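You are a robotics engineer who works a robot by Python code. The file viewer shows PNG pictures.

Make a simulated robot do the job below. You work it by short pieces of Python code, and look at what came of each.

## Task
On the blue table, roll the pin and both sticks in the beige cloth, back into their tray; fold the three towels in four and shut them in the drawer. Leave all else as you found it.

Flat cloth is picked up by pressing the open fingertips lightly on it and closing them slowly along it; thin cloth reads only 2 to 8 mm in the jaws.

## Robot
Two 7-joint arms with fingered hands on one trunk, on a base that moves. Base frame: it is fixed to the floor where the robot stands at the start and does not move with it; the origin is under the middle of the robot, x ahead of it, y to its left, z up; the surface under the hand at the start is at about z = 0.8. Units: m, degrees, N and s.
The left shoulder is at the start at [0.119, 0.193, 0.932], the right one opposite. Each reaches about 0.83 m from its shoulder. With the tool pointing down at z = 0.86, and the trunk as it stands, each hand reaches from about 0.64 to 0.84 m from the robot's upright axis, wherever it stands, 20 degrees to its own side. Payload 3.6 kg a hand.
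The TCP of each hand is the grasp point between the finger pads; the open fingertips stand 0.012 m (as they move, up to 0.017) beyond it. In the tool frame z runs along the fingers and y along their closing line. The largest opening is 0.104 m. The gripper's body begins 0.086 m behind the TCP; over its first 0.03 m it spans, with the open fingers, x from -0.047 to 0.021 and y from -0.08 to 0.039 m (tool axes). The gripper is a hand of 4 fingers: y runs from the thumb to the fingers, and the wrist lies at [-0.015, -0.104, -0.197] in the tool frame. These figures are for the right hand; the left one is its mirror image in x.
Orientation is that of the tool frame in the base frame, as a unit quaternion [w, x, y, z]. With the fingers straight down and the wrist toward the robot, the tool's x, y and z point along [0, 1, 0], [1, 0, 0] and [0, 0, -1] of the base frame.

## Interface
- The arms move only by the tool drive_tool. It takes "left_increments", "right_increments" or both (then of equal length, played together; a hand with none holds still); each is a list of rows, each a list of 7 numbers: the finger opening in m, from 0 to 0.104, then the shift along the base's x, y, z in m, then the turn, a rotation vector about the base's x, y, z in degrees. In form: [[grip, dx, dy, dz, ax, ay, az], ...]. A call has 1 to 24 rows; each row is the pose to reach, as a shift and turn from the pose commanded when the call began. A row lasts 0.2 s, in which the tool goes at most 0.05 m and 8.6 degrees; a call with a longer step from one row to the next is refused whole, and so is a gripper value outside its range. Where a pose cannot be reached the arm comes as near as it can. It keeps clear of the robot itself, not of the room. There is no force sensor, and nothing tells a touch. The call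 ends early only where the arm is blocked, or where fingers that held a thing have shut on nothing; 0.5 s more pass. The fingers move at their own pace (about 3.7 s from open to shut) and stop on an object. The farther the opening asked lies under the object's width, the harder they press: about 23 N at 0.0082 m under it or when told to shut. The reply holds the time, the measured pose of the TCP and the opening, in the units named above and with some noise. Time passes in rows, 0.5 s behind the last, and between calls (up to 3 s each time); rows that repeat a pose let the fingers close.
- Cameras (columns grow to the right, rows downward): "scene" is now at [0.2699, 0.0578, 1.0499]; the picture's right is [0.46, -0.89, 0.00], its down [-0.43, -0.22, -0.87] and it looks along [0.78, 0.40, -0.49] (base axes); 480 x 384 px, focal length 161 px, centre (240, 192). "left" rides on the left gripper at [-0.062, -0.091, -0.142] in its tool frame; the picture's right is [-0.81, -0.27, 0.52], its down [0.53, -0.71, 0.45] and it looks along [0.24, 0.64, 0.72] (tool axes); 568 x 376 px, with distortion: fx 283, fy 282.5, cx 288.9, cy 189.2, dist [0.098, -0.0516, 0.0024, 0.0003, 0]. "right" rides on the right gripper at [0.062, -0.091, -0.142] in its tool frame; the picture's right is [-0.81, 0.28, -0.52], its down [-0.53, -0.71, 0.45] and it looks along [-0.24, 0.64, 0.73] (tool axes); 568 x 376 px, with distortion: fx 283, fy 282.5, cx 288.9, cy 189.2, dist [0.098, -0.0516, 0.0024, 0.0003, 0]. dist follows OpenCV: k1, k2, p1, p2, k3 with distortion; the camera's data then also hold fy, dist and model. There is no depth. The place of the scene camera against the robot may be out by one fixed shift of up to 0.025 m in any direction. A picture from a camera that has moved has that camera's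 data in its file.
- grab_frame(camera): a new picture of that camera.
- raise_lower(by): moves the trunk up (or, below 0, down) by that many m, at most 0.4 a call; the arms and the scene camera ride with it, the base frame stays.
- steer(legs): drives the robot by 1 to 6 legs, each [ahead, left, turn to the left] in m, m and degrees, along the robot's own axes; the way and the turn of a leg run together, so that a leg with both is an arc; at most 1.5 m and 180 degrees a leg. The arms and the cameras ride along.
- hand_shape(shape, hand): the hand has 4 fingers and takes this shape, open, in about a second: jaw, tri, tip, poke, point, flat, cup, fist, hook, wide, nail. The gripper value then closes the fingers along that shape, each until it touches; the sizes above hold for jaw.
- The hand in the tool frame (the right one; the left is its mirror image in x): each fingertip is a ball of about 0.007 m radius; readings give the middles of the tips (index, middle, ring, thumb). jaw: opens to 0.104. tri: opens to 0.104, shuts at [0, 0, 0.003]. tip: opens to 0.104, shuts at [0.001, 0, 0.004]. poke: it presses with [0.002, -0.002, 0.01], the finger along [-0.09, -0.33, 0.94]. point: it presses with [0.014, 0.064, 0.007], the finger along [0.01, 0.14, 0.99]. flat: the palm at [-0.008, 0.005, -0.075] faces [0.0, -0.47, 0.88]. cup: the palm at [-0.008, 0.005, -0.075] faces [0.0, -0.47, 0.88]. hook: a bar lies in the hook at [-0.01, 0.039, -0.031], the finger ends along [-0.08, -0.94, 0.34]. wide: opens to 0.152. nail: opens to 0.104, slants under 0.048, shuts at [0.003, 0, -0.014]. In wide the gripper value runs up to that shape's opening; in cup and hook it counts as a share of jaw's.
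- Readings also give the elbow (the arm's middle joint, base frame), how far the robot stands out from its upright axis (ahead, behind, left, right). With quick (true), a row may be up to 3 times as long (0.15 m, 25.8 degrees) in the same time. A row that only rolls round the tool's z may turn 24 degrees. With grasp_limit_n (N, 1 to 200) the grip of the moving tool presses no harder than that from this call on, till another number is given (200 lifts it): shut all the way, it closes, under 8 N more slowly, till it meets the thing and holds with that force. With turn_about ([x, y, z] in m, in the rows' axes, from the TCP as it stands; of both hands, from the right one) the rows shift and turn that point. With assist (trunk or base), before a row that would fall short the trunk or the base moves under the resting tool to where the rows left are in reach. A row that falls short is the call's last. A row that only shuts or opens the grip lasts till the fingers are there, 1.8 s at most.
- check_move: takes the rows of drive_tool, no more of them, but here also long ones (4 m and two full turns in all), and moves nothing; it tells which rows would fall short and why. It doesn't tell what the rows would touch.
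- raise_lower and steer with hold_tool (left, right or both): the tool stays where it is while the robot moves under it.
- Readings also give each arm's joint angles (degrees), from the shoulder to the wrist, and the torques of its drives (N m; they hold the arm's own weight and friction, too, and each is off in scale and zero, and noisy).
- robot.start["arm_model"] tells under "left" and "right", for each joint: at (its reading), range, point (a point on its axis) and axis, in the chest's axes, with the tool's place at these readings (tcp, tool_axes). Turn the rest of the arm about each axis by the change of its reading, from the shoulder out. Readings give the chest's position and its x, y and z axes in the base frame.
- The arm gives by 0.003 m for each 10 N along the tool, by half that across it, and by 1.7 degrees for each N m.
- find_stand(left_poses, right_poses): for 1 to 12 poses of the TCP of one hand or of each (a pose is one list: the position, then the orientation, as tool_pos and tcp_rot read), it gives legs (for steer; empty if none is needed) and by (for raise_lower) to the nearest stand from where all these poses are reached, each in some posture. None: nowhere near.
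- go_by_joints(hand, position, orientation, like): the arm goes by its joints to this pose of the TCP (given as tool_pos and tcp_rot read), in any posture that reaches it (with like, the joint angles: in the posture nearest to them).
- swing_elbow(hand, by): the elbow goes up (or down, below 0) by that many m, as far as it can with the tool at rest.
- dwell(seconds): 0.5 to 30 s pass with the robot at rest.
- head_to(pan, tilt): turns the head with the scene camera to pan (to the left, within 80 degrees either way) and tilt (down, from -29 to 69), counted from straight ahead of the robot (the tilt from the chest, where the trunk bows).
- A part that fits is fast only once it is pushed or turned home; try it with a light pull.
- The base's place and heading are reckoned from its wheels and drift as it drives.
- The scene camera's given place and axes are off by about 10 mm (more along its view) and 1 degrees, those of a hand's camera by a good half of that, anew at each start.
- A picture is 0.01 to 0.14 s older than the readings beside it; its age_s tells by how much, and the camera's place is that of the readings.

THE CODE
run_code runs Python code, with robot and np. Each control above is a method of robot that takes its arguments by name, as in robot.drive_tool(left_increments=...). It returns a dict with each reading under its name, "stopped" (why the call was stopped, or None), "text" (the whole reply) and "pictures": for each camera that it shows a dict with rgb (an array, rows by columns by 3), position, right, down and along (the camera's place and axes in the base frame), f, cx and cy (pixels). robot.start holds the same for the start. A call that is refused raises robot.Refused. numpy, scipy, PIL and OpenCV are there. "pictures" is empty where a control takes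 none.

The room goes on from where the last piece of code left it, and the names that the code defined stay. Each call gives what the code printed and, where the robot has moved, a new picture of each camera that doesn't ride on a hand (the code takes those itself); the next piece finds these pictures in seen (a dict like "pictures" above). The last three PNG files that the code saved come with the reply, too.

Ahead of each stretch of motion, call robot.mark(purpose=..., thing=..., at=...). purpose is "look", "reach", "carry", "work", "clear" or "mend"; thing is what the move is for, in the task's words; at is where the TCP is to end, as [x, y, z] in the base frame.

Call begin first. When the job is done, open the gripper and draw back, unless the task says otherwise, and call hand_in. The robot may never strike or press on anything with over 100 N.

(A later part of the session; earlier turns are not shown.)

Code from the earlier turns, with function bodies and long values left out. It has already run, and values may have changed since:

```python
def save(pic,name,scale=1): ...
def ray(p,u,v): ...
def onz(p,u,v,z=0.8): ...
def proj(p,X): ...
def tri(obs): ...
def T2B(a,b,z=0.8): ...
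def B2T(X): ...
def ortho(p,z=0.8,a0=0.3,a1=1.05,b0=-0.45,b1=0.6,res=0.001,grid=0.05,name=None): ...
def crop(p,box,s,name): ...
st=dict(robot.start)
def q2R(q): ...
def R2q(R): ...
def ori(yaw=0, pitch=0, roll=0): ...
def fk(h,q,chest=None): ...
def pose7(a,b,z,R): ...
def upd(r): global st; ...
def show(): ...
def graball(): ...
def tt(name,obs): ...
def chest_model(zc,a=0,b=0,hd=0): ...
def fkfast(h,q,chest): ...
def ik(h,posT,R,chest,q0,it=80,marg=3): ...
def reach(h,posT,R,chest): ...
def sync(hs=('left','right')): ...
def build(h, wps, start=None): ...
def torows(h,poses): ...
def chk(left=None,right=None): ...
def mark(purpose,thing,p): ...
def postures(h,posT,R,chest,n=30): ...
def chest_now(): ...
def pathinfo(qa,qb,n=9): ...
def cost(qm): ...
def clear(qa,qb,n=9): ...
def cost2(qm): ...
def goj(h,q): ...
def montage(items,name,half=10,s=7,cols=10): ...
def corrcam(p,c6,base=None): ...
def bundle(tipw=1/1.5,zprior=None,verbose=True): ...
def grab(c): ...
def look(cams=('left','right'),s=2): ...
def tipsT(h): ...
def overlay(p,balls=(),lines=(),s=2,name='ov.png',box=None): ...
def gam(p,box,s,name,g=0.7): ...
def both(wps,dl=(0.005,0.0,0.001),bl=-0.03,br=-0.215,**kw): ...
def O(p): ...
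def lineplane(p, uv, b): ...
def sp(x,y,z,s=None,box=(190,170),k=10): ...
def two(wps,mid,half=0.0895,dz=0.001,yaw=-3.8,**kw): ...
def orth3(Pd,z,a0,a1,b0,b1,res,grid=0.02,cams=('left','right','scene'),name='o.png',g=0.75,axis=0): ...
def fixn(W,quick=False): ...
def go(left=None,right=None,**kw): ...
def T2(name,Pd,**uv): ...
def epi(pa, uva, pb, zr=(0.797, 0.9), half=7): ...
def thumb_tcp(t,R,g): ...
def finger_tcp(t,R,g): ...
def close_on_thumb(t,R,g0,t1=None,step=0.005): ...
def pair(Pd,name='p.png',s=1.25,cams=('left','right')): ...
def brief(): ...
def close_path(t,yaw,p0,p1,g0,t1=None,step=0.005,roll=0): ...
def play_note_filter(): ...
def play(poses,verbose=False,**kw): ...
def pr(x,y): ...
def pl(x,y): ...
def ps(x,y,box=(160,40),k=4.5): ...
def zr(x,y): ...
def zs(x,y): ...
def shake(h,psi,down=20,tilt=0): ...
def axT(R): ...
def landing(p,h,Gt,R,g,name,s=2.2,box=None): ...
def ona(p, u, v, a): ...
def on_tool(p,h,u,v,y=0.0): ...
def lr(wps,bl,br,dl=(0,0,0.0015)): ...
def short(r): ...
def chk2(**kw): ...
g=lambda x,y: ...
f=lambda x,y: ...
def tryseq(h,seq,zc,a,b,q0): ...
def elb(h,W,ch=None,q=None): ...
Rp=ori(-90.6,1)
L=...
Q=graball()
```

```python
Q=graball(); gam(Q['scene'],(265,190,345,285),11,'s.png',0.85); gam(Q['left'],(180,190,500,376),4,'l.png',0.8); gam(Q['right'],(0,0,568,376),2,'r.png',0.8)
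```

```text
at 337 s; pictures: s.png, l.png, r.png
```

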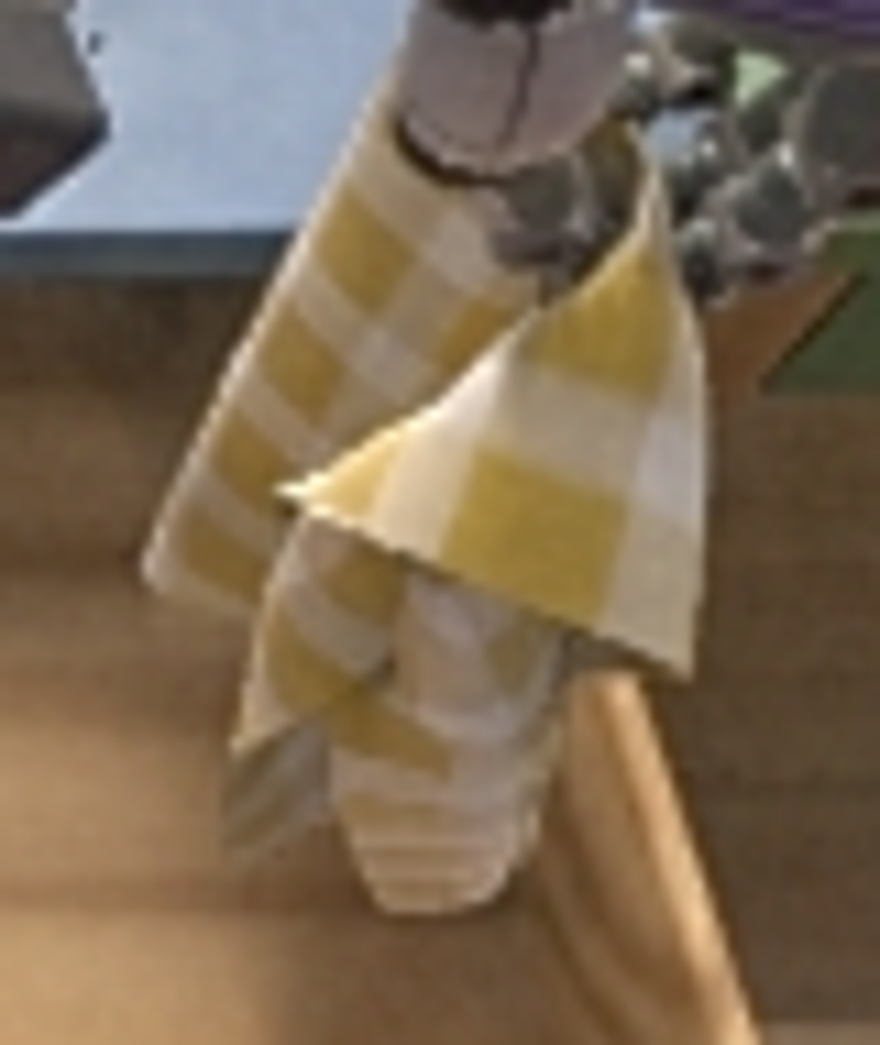

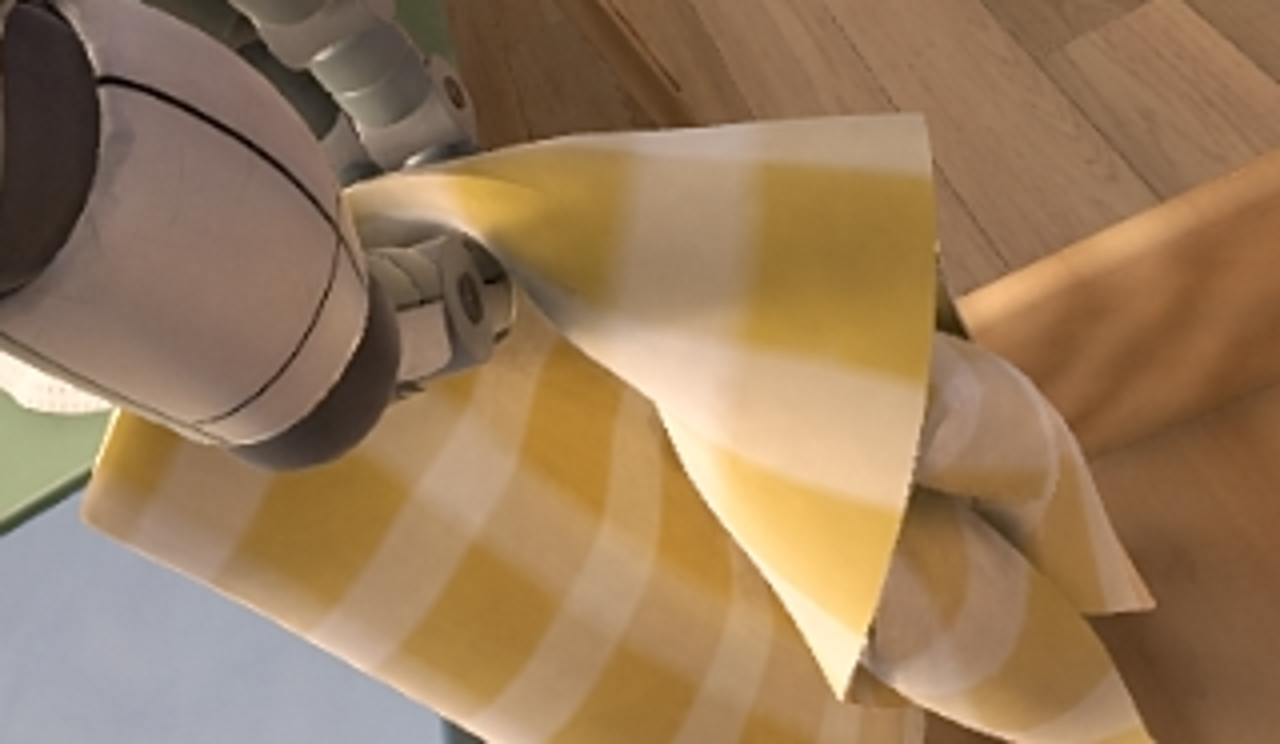

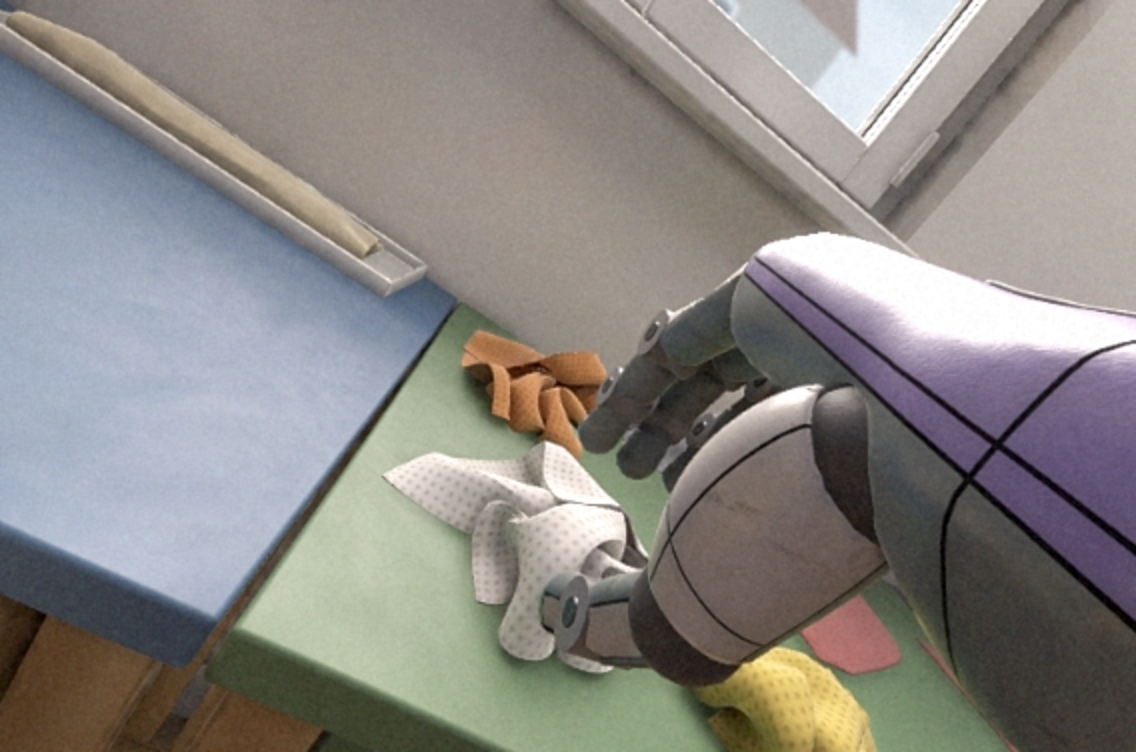

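```python
S=Q['scene'];Lc=Q['left']; f=lambda x,y:(265+x/11,190+y/11); g=lambda x,y:(180+x/4,190+y/4)
tt('cap left',[(S,*f(280,490)),(Lc,*g(843,700))])
tt('cap right',[(S,*f(692,678)),(Lc,*g(922,115))])
tt('cap mid',[(S,*f(520,600)),(Lc,*g(930,290))])
for z in (0.72,0.74):
    print(z,[np.round(B2T(onz(S,*f(*p),z)),3).tolist() for p in [(145,575),(232,755),(235,850),(440,915)]], np.round(B2T(onz(Lc,*g(1155,605),z)),3))
print('cams',np.round(B2T(np.array(S['position'])),3),np.round(B2T(np.array(Lc['position'])),3))
```

```text
cap left [ 0.265  -0.1323  0.8763] [0.0006 0.0006]
cap right [ 0.213  -0.1776  0.9163] [0.0005 0.0005]
cap mid [ 0.2249 -0.1528  0.9185] [0.0011 0.0011]
0.72 [[0.314, -0.14, 0.72], [0.265, -0.155, 0.72], [0.242, -0.151, 0.72], [0.226, -0.199, 0.72]] [ 0.227 -0.183  0.72 ]
0.74 [[0.306, -0.136, 0.74], [0.258, -0.15, 0.74], [0.236, -0.146, 0.74], [0.221, -0.192, 0.74]] [ 0.227 -0.176  0.74 ]
cams [ 0.113 -0.028  1.2  ] [ 0.219 -0.066  1.052]
at 337 s; pictures: none, as the robot has not moved
```

```python
mark('carry','yellow towel',(0.285,0.035,0.72))
L=[((0.285,-0.175,0.897),ori(-90,18),0.0,3,'i'),((0.285,-0.10,0.85),ori(-90,28),0.0,4),((0.285,-0.03,0.785),ori(-90,38),0.0,4),((0.285,0.03,0.725),ori(-90,42),0.0,5,'o')]
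print(chk2(left=L),elb('left',L))
go(left=L); brief()
Q=graball(); gam(Q['left'],(0,0,568,376),2,'l.png',0.8); gam(Q['scene'],(180,190,360,330),6,'s.png',0.85)
```

```text
every row is in reach [(0.0, 0.23, 118), (0.0, 0.32, 120), (0.0, 0.35, 109), (0.0, 0.35, 93)]
left [0.2832 0.0298 0.724 ] gap 0.0058 err [-1.8 -0.2 -1. ] elb [0.04 0.34 0.88]
right [ 0.3552 -0.3792  0.9106] gap 0.0394 err [ 0.1 -0.2 -1. ] elb [-0.12 -0.48  0.97]
at 340 s; pictures: scene, l.png, s.png
```

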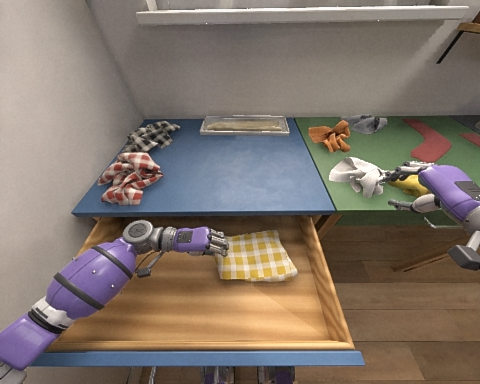

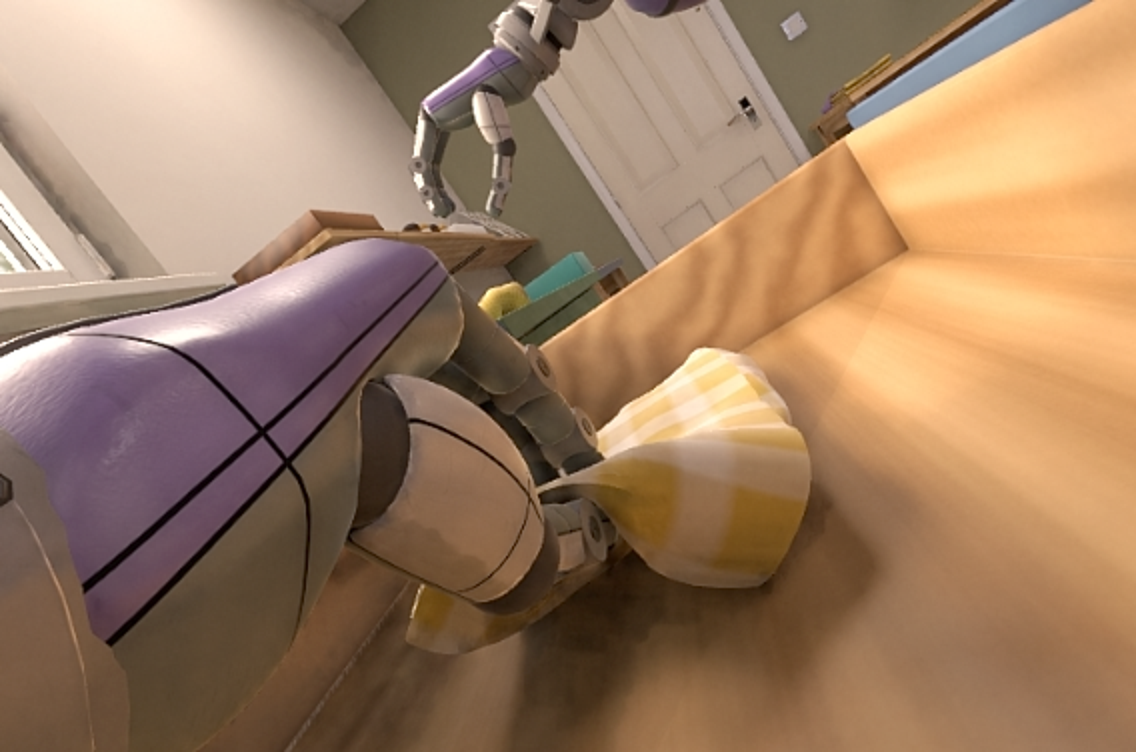

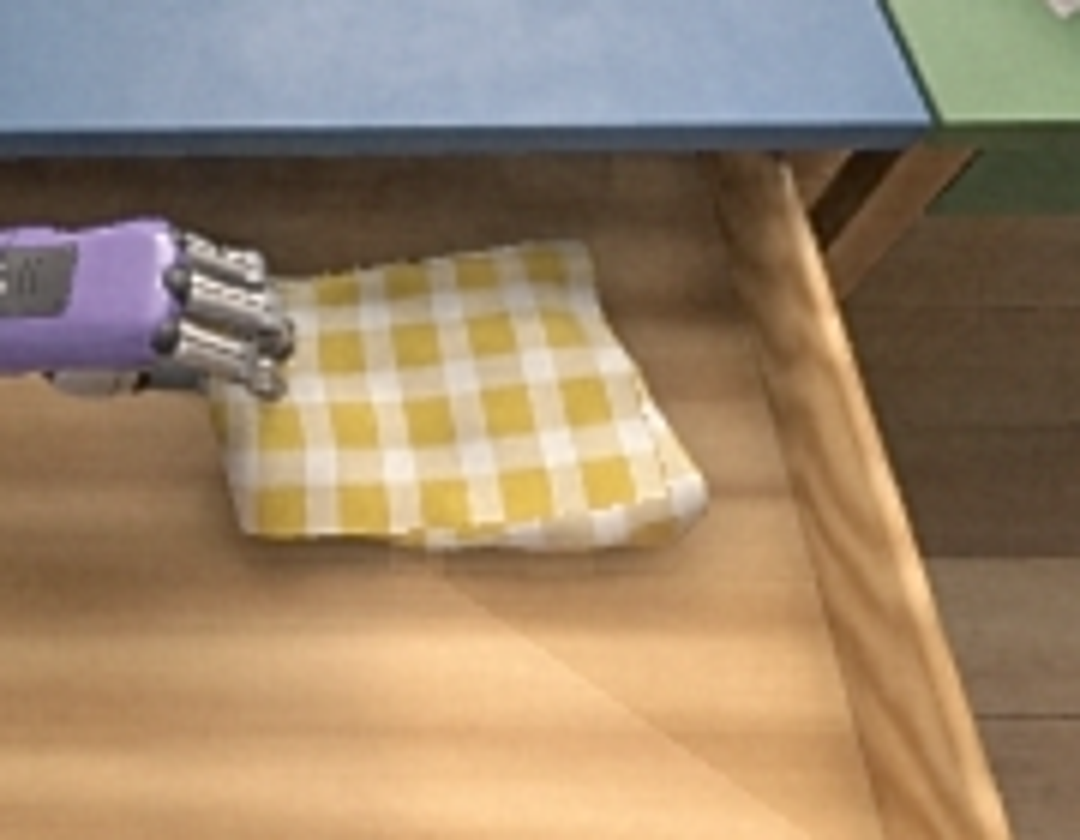

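```python
Lc=Q['left']
def onb(p,u,v,b):
    X0=B2T(onz(p,u,v,0.3)); X1=B2T(onz(p,u,v,0.6))
    t=(b-X0[1])/(X1[1]-X0[1]); return X0+t*(X1-X0)
print('floor corner',np.round(onb(Lc,907/2,250/2,-0.234),4),'top corner',np.round(onb(Lc,848/2,138/2,-0.234),4))
print(np.round(onb(Lc,740/2,350/2,-0.234),4))
gam(Q['scene'],(210,222,310,290),11,'s.png',0.85)
gam(Q['left'],(280,160,440,310),6,'l.png',0.85)
```

```text
floor corner [ 0.0927 -0.234   0.675 ] top corner [ 0.0883 -0.234   0.7587]
[ 0.2161 -0.234   0.676 ]
at 340 s; pictures: s.png, l.png
```

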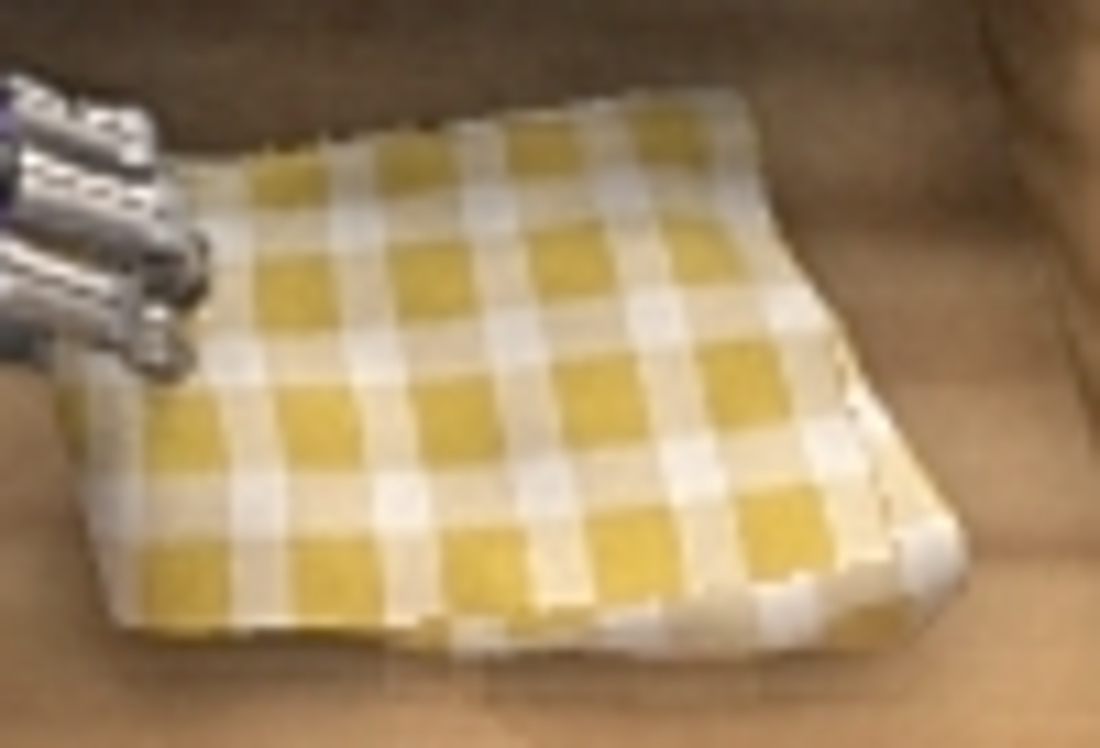

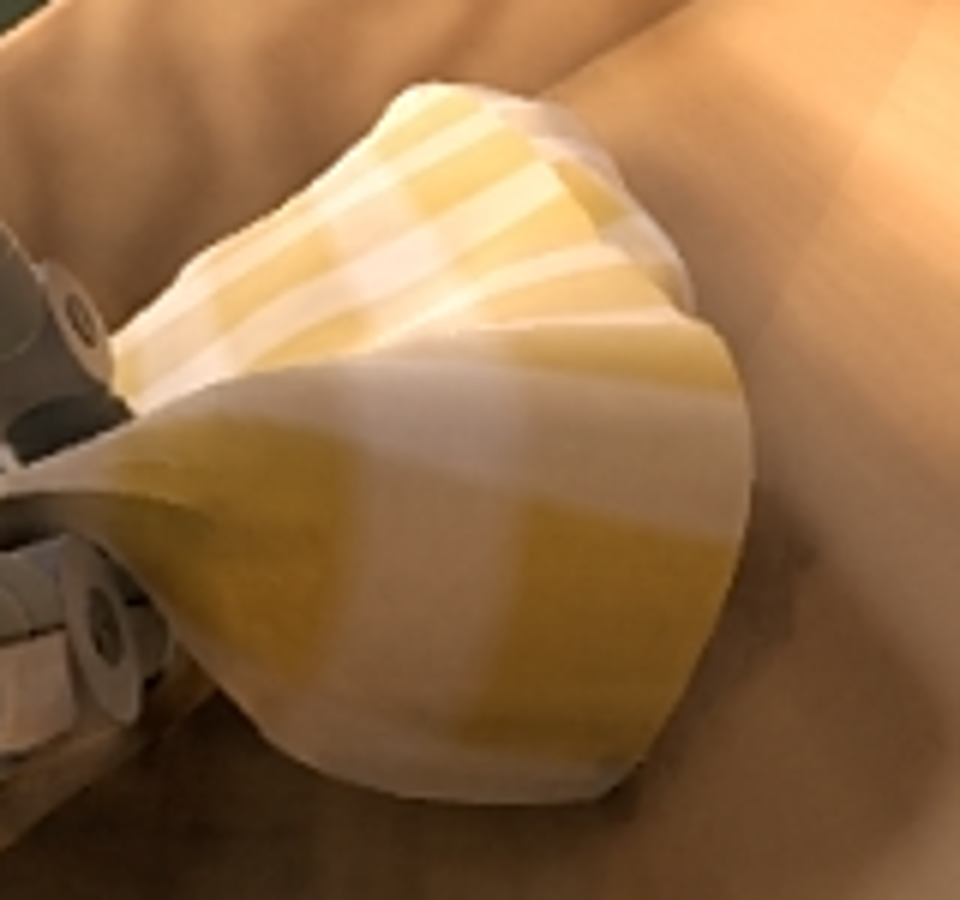

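```python
mark('clear','yellow towel',(0.27,0.11,0.76))
L=[((0.285,0.042,0.705),ori(-90,44),0.0,3,'io'),((0.285,0.043,0.707),None,0.024,4),((0.285,0.066,0.715),None,0.03,2,'i'),((0.27,0.11,0.76),ori(-85,30),0.035,4,'o')]
print(chk2(left=L),elb('left',L))
go(left=L); brief()
Q=graball(); gam(Q['left'],(200,100,568,376),3,'l.png',0.8); gam(Q['scene'],(200,215,320,295),9,'s.png',0.85)
```

```text
every row is in reach [(0.0, 0.34, 87), (0.0, 0.34, 87), (0.0, 0.35, 87), (0.0, 0.41, 109)]
left [0.2686 0.1094 0.7589] gap 0.0336 err [-1.4 -0.6 -1.1] elb [0.01 0.42 0.95]
right [ 0.3551 -0.3792  0.9105] gap 0.0394 err [ 0.  -0.2 -1.1] elb [-0.12 -0.48  0.97]
at 344 s; pictures: scene, l.png, s.png
```

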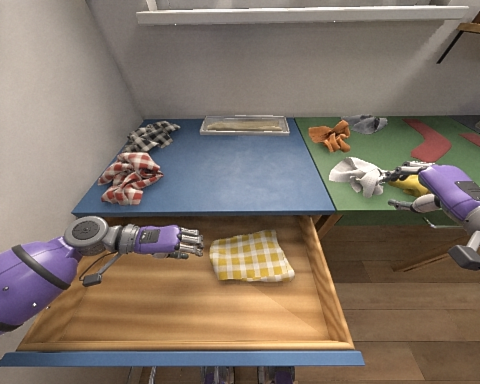

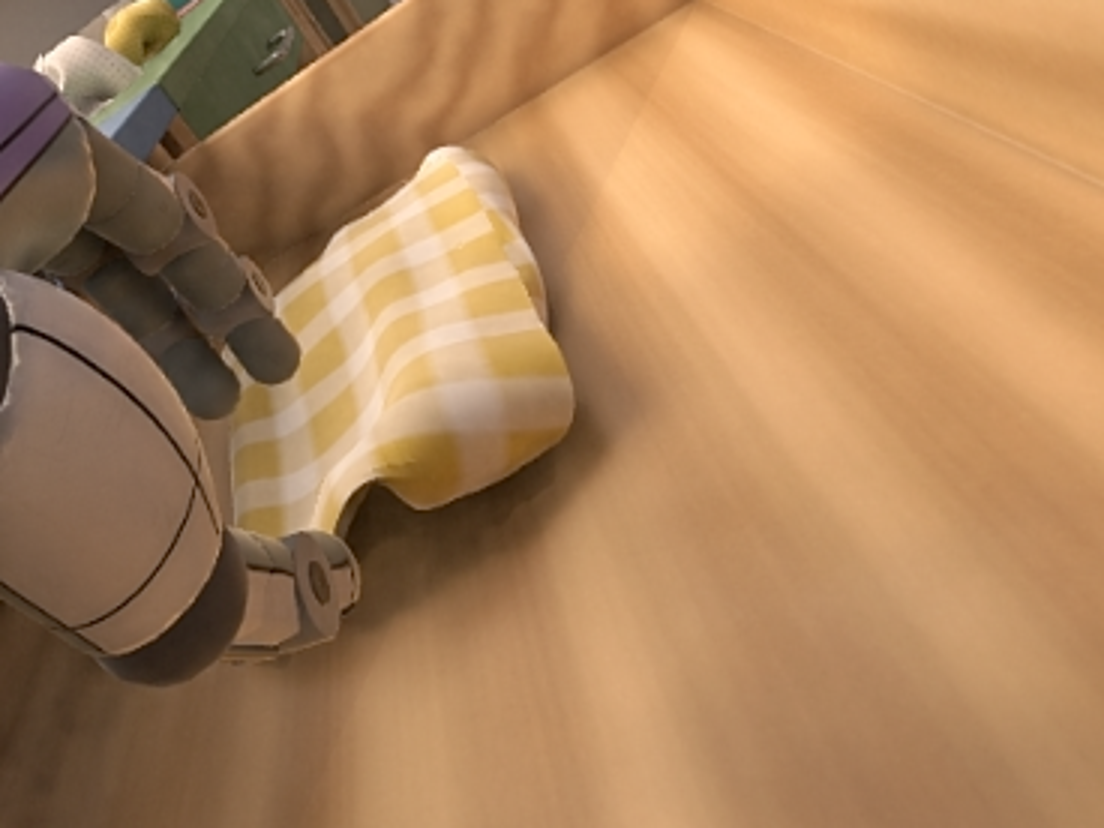

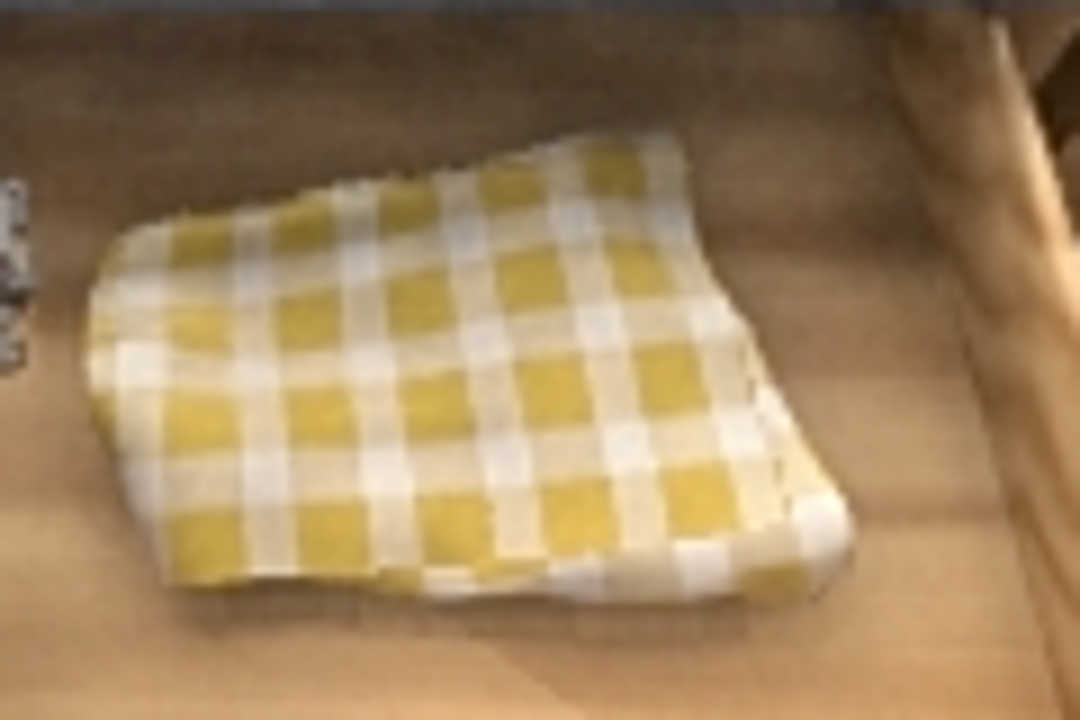

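```python
gam(Q['scene'],(90,110,190,215),10,'s.png',0.85)
ortho(Q['scene'],0.81,0.36,0.95,0.18,0.52,0.0006,0.05,'o.png')
ortho(Q['scene'],0.70,0.15,0.40,-0.25,0.12,0.0004,0.05,'o2.png')
```

```text
at 344 s; pictures: s.png, o.png, o2.png
```

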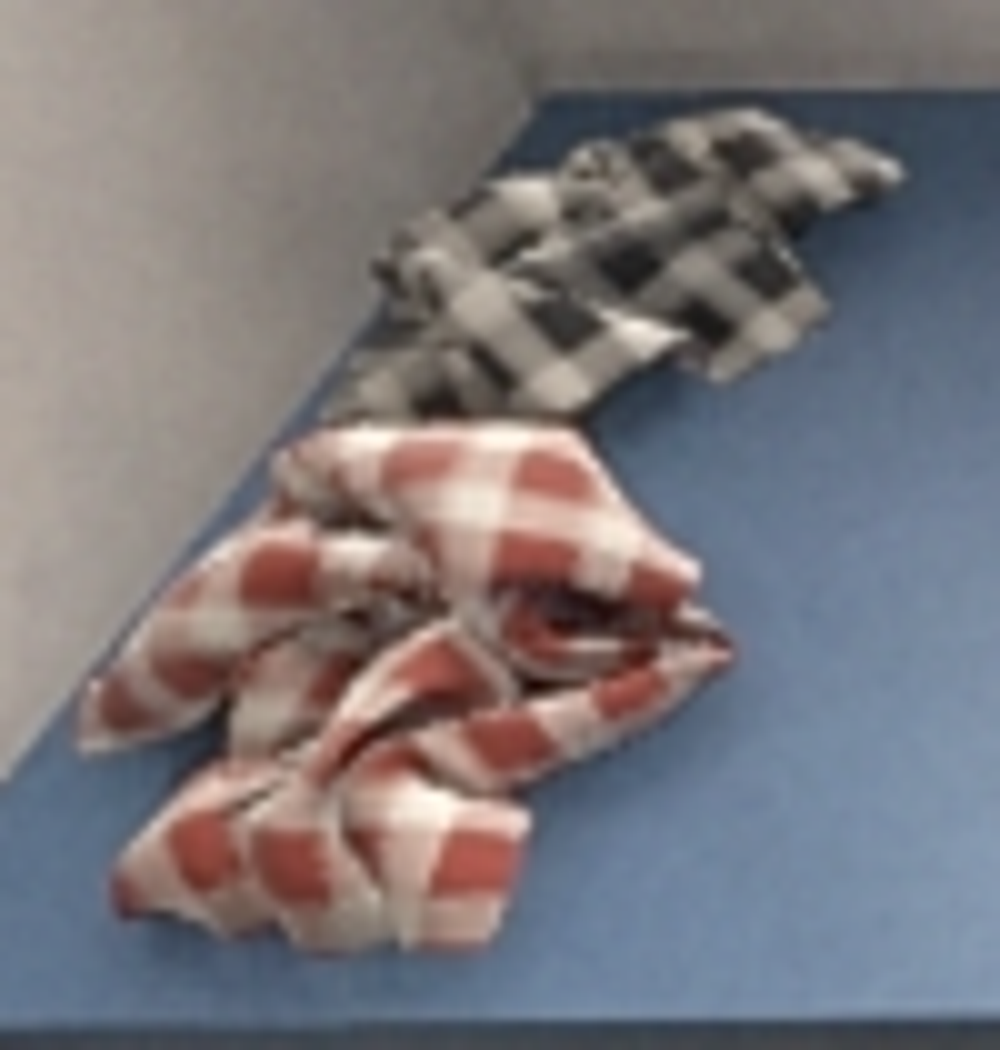

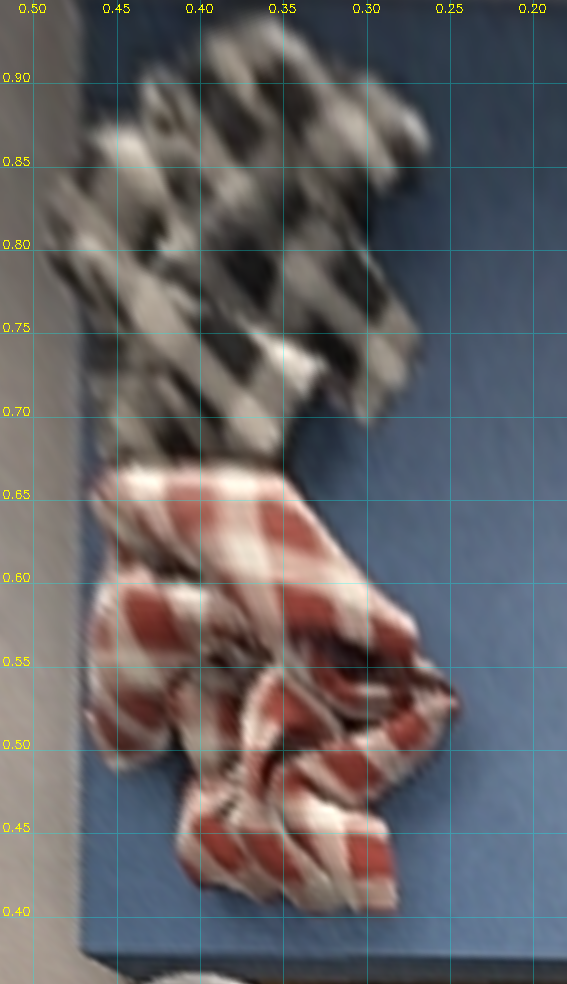

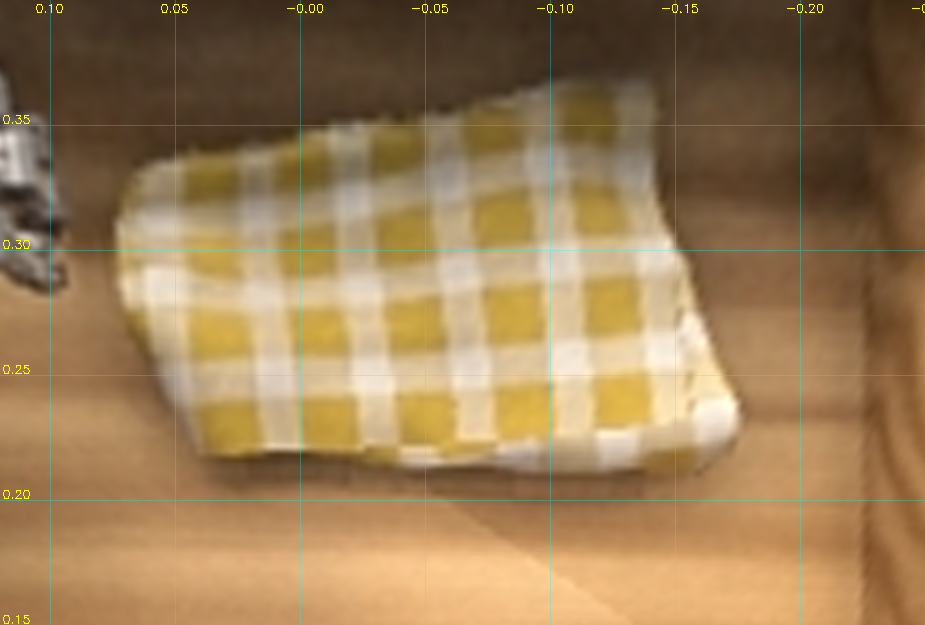

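```python
mark('reach','red towel',(0.25,0.04,0.80))
for e in [((0.25,0.04,0.80),ori(-15,42)),((0.27,0.04,0.81),ori(-20,42)),((0.27,0.06,0.82),ori(-25,45))]:
    L=[((0.275,0.075,0.785),ori(-58,36),0.035,4,'i'),(e[0],e[1],0.035,6,'o')]
    c=chk2(left=L); print(c,elb('left',L))
    if c.startswith('every'): break
go(left=L); brief()
Q=graball(); gam(Q['left'],(200,130,568,376),3.4,'l.png',0.8)
```

```text
every row is in reach [(0.0, 0.43, 126), (0.0, 0.37, 140)]
left [0.2483 0.0394 0.7988] gap 0.0336 err [-1.7 -0.6 -1.2] elb [-0.06  0.37  0.9 ]
right [ 0.3552 -0.3792  0.9105] gap 0.0394 err [ 0.1 -0.2 -1.1] elb [-0.12 -0.48  0.97]
at 347 s; pictures: scene, l.png
```

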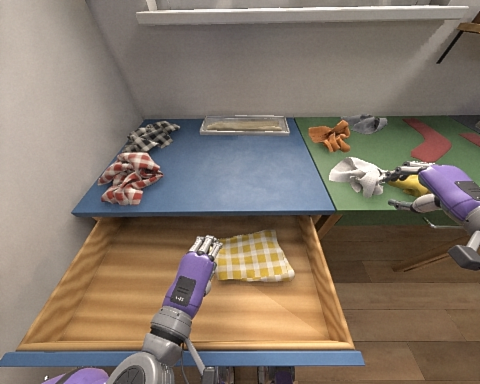

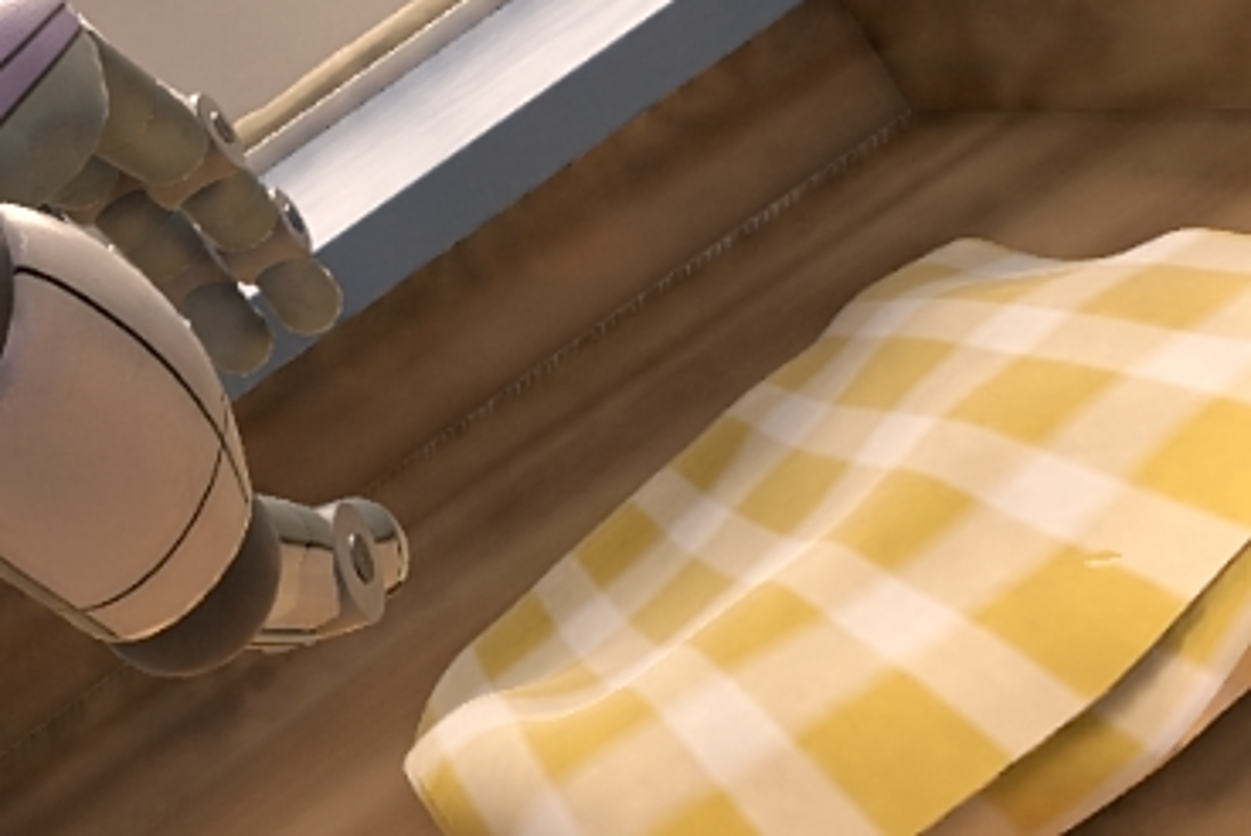

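```python
CAM={'left':dict(p=np.array([-0.062,-0.091,-0.142]),r=np.array([-0.81,-0.27,0.52]),d=np.array([0.53,-0.71,0.45]),f=np.array([0.24,0.64,0.72])),
     'right':dict(p=np.array([0.062,-0.091,-0.142]),r=np.array([-0.81,0.28,-0.52]),d=np.array([-0.53,-0.71,0.45]),f=np.array([-0.24,0.64,0.73]))}
def vproj(h,P,R,X):
    A=axT(R); c=CAM[h]; xt=A@(np.array(X)-np.array(P))-c['p']
    z=xt@c['f']; return np.array([289+283*(xt@c['r'])/z,189+283*(xt@c['d'])/z]), np.array(P)+A.T@c['p']
pts=[(0.215,0.04,0.69),(0.21,-0.07,0.685),(0.215,-0.175,0.685)]
res=[]
for yaw in (-20,-30,-40,-50):
  for pit in (20,30,40):
    for roll in (0,-20,-40,20):
      for cp in [(0.06,0.06,0.82),(0.06,0.12,0.82),(0.12,0.16,0.76),(0.04,0.02,0.84)]:
        R=ori(yaw,pit,roll); P=np.array(cp)-axT(R).T@CAM['left']['p']
        uv=np.array([vproj('left',P,R,X)[0] for X in pts])
        if uv[:,0].min()>325 and uv[:,0].max()<560 and uv[:,1].max()<365 and uv[:,1].min()>20:
            wr=P+axT(R).T@np.array([0.015,-0.104,-0.197])
            q,e,el=ik('left',P,R,chest_now(),np.array(st['left_joint angles']))
            print(yaw,pit,roll,cp,np.round(P,3),'wrist',np.round(wr,2),uv.round().astype(int).tolist(),round(e,3),np.round(el,2))
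```

```text
-20 20 0 (0.06, 0.06, 0.82) [0.207 0.072 0.718] wrist [0.06 0.14 0.87] [[341, 227], [460, 129], [551, 36]] 0.0 [-0.05  0.4   0.94]
-20 20 -20 (0.06, 0.12, 0.82) [0.194 0.096 0.703] wrist [0.06 0.21 0.84] [[347, 202], [461, 151], [540, 105]] 0.0 [-0.04  0.44  0.99]
-20 30 0 (0.04, 0.02, 0.84) [0.202 0.027 0.763] wrist [0.03 0.11 0.88] [[327, 314], [443, 225], [532, 139]] 0.006 [-0.07  0.38  0.91]
-30 20 0 (0.06, 0.12, 0.82) [0.207 0.107 0.718] wrist [0.07 0.2  0.87] [[364, 191], [453, 100], [510, 25]] 0.0 [-0.02  0.44  1.  ]
-30 20 -40 (0.12, 0.16, 0.76) [0.227 0.077 0.642] wrist [0.14 0.25 0.75] [[359, 168], [461, 148], [511, 128]] 0.0 [-0.09  0.35  0.89]
-30 20 20 (0.04, 0.02, 0.84) [0.203 0.034 0.765] wrist [0.04 0.08 0.91] [[361, 282], [429, 157], [476, 46]] 0.025 [-0.03  0.36  0.88]
-30 30 0 (0.06, 0.06, 0.82) [0.221 0.039 0.743] wrist [0.06 0.15 0.86] [[336, 299], [443, 195], [509, 113]] 0.0 [-0.04  0.41  0.94]
-30 30 0 (0.06, 0.12, 0.82) [0.221 0.099 0.743] wrist [0.06 0.21 0.86] [[393, 236], [487, 145], [544, 74]] 0.0 [-0.03  0.44  1.  ]
-30 30 -20 (0.06, 0.12, 0.82) [0.206 0.073 0.726] wrist [0.07 0.21 0.83] [[333, 255], [438, 200], [502, 155]] 0.0 [-0.04  0.43  0.98]
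-30 30 -40 (0.12, 0.16, 0.76) [0.249 0.083 0.661] wrist [0.13 0.25 0.74] [[387, 211], [498, 195], [553, 177]] 0.0 [0.   0.41 0.95]
-30 30 20 (0.06, 0.06, 0.82) [0.232 0.058 0.768] wrist [0.06 0.13 0.88] [[412, 279], [491, 139], [536, 28]] 0.008 [-0.03  0.4   0.93]
-30 30 20 (0.04, 0.02, 0.84) [0.212 0.018 0.788] wrist [0.04 0.09 0.9 ] [[389, 337], [464, 204], [509, 94]] 0.021 [-0.04  0.37  0.89]
-30 40 0 (0.06, 0.06, 0.82) [0.23  0.033 0.77 ] wrist [0.06 0.15 0.85] [[362, 354], [481, 245], [551, 161]] 0.0 [-0.04  0.41  0.94]
-30 40 -20 (0.06, 0.12, 0.82) [0.22  0.075 0.752] wrist [0.06 0.22 0.83] [[359, 303], [475, 250], [546, 204]] 0.0 [-0.04  0.43  0.98]
-40 20 0 (0.06, 0.12, 0.82) [0.203 0.081 0.718] wrist [0.09 0.2  0.87] [[331, 215], [402, 124], [441, 58]] 0.0 [-0.01  0.44  0.99]
-40 20 -20 (0.12, 0.16, 0.76) [0.238 0.092 0.643] wrist [0.15 0.25 0.78] [[354, 138], [444, 80], [485, 42]] 0.0 [-0.01  0.41  0.95]
-40 20 20 (0.06, 0.06, 0.82) [0.223 0.045 0.745] wrist [0.07 0.12 0.89] [[363, 266], [418, 131], [446, 31]] 0.008 [-0.01  0.4   0.92]
-40 20 20 (0.04, 0.02, 0.84) [0.203 0.005 0.765] wrist [0.05 0.08 0.91] [[348, 324], [401, 191], [429, 90]] 0.023 [-0.    0.36  0.89]
-40 30 0 (0.06, 0.12, 0.82) [0.215 0.071 0.743] wrist [0.08 0.2  0.86] [[358, 259], [433, 168], [472, 105]] 0.0 [-0.02  0.44  0.99]
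-40 30 -20 (0.12, 0.16, 0.76) [0.255 0.088 0.666] wrist [0.15 0.25 0.77] [[383, 181], [476, 126], [518, 90]] 0.0 [0.01 0.42 0.96]
-40 30 -40 (0.12, 0.16, 0.76) [0.233 0.062 0.661] wrist [0.15 0.25 0.74] [[340, 202], [435, 180], [478, 160]] 0.0 [0.04 0.42 0.96]
-40 30 20 (0.06, 0.06, 0.82) [0.229 0.029 0.768] wrist [0.07 0.13 0.88] [[392, 318], [451, 176], [476, 80]] 0.005 [-0.02  0.4   0.93]
-40 30 20 (0.06, 0.12, 0.82) [0.229 0.089 0.768] wrist [0.07 0.19 0.88] [[421, 233], [470, 115], [490, 35]] 0.004 [-0.02  0.44  1.  ]
-40 40 0 (0.06, 0.12, 0.82) [0.223 0.064 0.77 ] wrist [0.07 0.21 0.85] [[386, 310], [468, 215], [508, 152]] 0.0 [-0.03  0.44  0.99]
-40 40 -20 (0.12, 0.16, 0.76) [0.27  0.088 0.692] wrist [0.14 0.25 0.77] [[413, 227], [514, 173], [558, 137]] 0.0 [0.   0.42 0.96]
-40 40 -40 (0.12, 0.16, 0.76) [0.253 0.068 0.682] wrist [0.14 0.25 0.74] [[367, 246], [471, 227], [519, 209]] 0.0 [0.02 0.41 0.94]
-40 40 20 (0.06, 0.12, 0.82) [0.232 0.074 0.794] wrist [0.06 0.2  0.88] [[456, 285], [506, 162], [524, 84]] 0.0 [-0.03  0.44  1.  ]
-50 20 20 (0.06, 0.06, 0.82) [0.218 0.017 0.745] wrist [0.08 0.12 0.89] [[349, 306], [388, 167], [402, 78]] 0.005 [0.01 0.4  0.93]
-50 20 20 (0.06, 0.12, 0.82) [0.218 0.077 0.745] wrist [0.08 0.18 0.89] [[367, 222], [399, 110], [410, 37]] 0.005 [-0.    0.44  0.99]
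-50 30 0 (0.12, 0.16, 0.76) [0.264 0.085 0.683] wrist [0.15 0.24 0.8 ] [[375, 172], [437, 89], [459, 43]] 0.0 [-0.06  0.39  0.92]
-50 30 -20 (0.12, 0.16, 0.76) [0.241 0.066 0.666] wrist [0.16 0.25 0.77] [[336, 191], [414, 135], [445, 102]] 0.0 [-0.07  0.36  0.9 ]
-50 30 20 (0.06, 0.06, 0.82) [ 0.221 -0.     0.768] wrist [0.08 0.13 0.88] [[376, 363], [418, 211], [431, 123]] 0.002 [0.   0.4  0.93]
-50 30 20 (0.06, 0.12, 0.82) [0.221 0.06  0.768] wrist [0.08 0.19 0.88] [[396, 269], [429, 155], [439, 86]] 0.001 [-0.01  0.44  0.99]
-50 40 0 (0.06, 0.12, 0.82) [0.211 0.037 0.77 ] wrist [0.09 0.2  0.85] [[350, 338], [419, 238], [449, 178]] 0.0 [-0.02  0.44  0.98]
-50 40 0 (0.12, 0.16, 0.76) [0.271 0.077 0.71 ] wrist [0.15 0.24 0.79] [[404, 216], [469, 135], [491, 91]] 0.0 [0.01 0.43 0.97]
-50 40 -20 (0.12, 0.16, 0.76) [0.255 0.063 0.692] wrist [0.16 0.25 0.77] [[363, 234], [446, 180], [478, 148]] 0.0 [0.03 0.42 0.96]
-50 40 20 (0.06, 0.12, 0.82) [0.221 0.045 0.794] wrist [0.08 0.19 0.88] [[429, 324], [463, 201], [471, 131]] 0.0 [-0.02  0.44  1.  ]
-50 40 20 (0.12, 0.16, 0.76) [0.281 0.085 0.734] wrist [0.14 0.23 0.82] [[440, 185], [476, 82], [482, 32]] 0.0 [-0.    0.43  0.98]
at 347 s; pictures: none, as the robot has not moved
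```

```python
mark('look','yellow towel',(0.21,0.03,0.765))
L=[((0.208,0.03,0.763),ori(-21,30),0.035,4,'io')]
print(chk2(left=L)); go(left=L); brief()
Q=graball(); gam(Q['left'],(270,90,568,376),4,'l.png',0.8)
```

```text
every row is in reach
left [0.2064 0.0295 0.762 ] gap 0.0336 err [-1.6 -0.5 -1. ] elb [-0.06  0.38  0.91]
right [ 0.3552 -0.3791  0.9106] gap 0.0394 err [ 0.  -0.1 -1. ] elb [-0.12 -0.48  0.97]
at 348 s; pictures: scene, l.png
```

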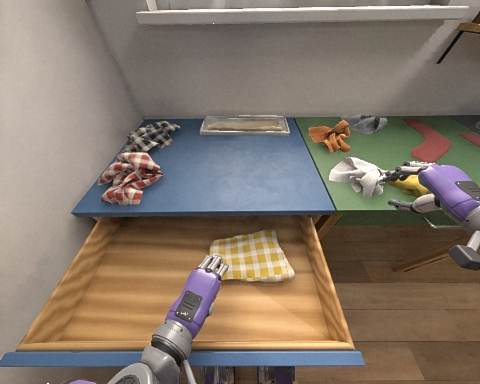

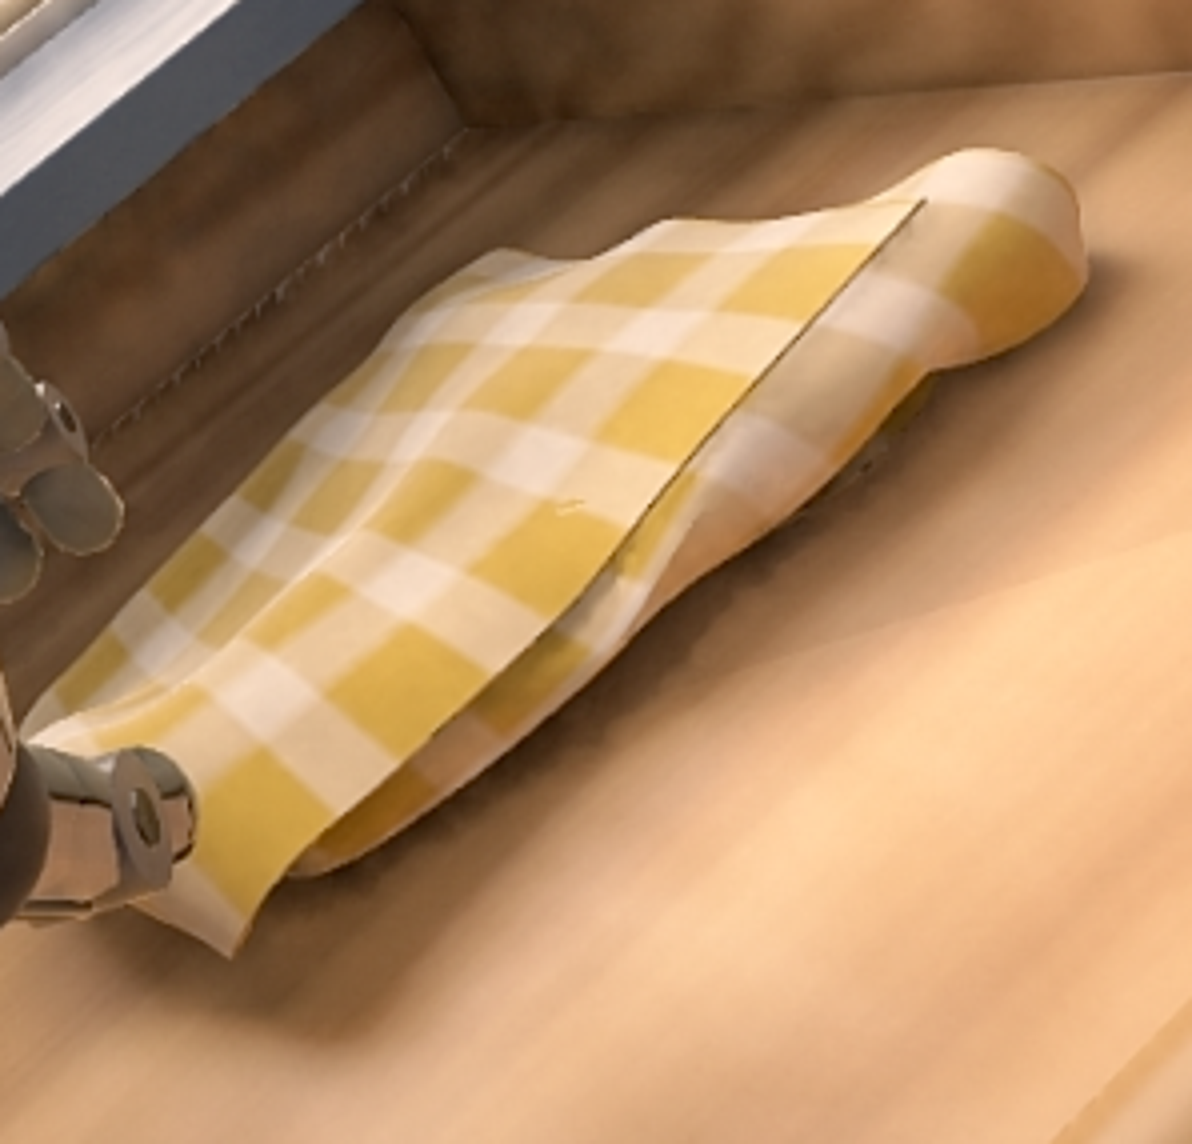

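```python
pts=[(0.405,0.283,0.81),(0.455,0.285,0.82),(0.405,0.34,0.81),(0.53,0.25,0.82),(0.5,0.35,0.84)]
qL=np.array(st['left_joint angles']);qR=np.array(st['right_joint angles'])
for P,R in [((0.39,0.31,0.89),ori(10,10)),((0.40,0.30,0.89),ori(25,10)),((0.42,0.30,0.88),ori(40,5)),((0.43,0.30,0.815),ori(20,2)),((0.43,0.30,0.815),ori(45,2))]:
    q,e,el=ik('left',P,R,chest_now(),qL); print('L',P,round(e,3),np.round(el,2),np.round(q),[vproj('left',P,R,X)[0].round().astype(int).tolist() for X in pts])
for P,R in [((0.43,0.20,0.89),ori(35,15)),((0.45,0.22,0.88),ori(45,10)),((0.43,0.30,0.815),ori(45,2)),((0.43,0.30,0.815),ori(80,2)),((0.43,0.30,0.815),ori(10,2))]:
    q,e,el=ik('right',P,R,chest_now(),qR); print('R',P,round(e,3),np.round(el,2),np.round(q),[vproj('right',P,R,X)[0].round().astype(int).tolist() for X in pts])
```

```text
L (0.39, 0.31, 0.89) 0.019 [0.13 0.35 1.33] [  3. 144. -21. 130. 161.  32. -16.] [[372, 259], [352, 207], [310, 281], [369, 139], [280, 189]]
L (0.4, 0.3, 0.89) 0.063 [0.14 0.35 1.32] [  0. 144. -22. 130. 161.  37.  -5.] [[365, 280], [360, 219], [303, 283], [398, 145], [294, 182]]
L (0.42, 0.3, 0.88) 0.0 [0.14 0.17 0.85] [  54.    1.   15.  123.  159.  105. -169.] [[351, 301], [360, 232], [290, 282], [425, 152], [300, 171]]
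L (0.43, 0.3, 0.815) 0.109 [0.08 0.46 1.11] [ 129.   77. -144.  117.  161.   43.  -50.] [[316, 280], [305, 197], [238, 291], [349, 96], [219, 157]]
L (0.43, 0.3, 0.815) 0.0 [0.12 0.16 0.84] [  50.   -0.   14.  114.  157.   96. -160.] [[297, 292], [318, 205], [234, 263], [411, 104], [257, 127]]
R (0.43, 0.2, 0.89) 0.0 [ 0.22 -0.14  0.93] [ 78. -11. -57.  90.   8. -77.  34.] [[152, 218], [208, 196], [121, 164], [280, 208], [219, 130]]
R (0.45, 0.22, 0.88) 0.0 [ 0.24 -0.13  0.96] [ 85. -13. -57.  76.  23. -70.  22.] [[159, 220], [222, 204], [140, 161], [300, 226], [246, 135]]
R (0.43, 0.3, 0.815) 0.055 [ 0.26 -0.09  1.02] [ 109.  -20. -100.   53.   57.  -48.   47.] [[266, 282], [334, 250], [232, 193], [416, 267], [352, 149]]
R (0.43, 0.3, 0.815) 0.044 [ 0.27 -0.09  1.06] [102. -20. -82.  43.  77. -46. -18.] [[247, 255], [328, 273], [264, 180], [421, 362], [395, 202]]
R (0.43, 0.3, 0.815) 0.09 [ 0.26 -0.09  1.03] [ 93. -20. -77.  61.  18. -78.  74.] [[293, 292], [327, 225], [216, 231], [382, 192], [297, 114]]
at 348 s; pictures: none, as the robot has not moved
```

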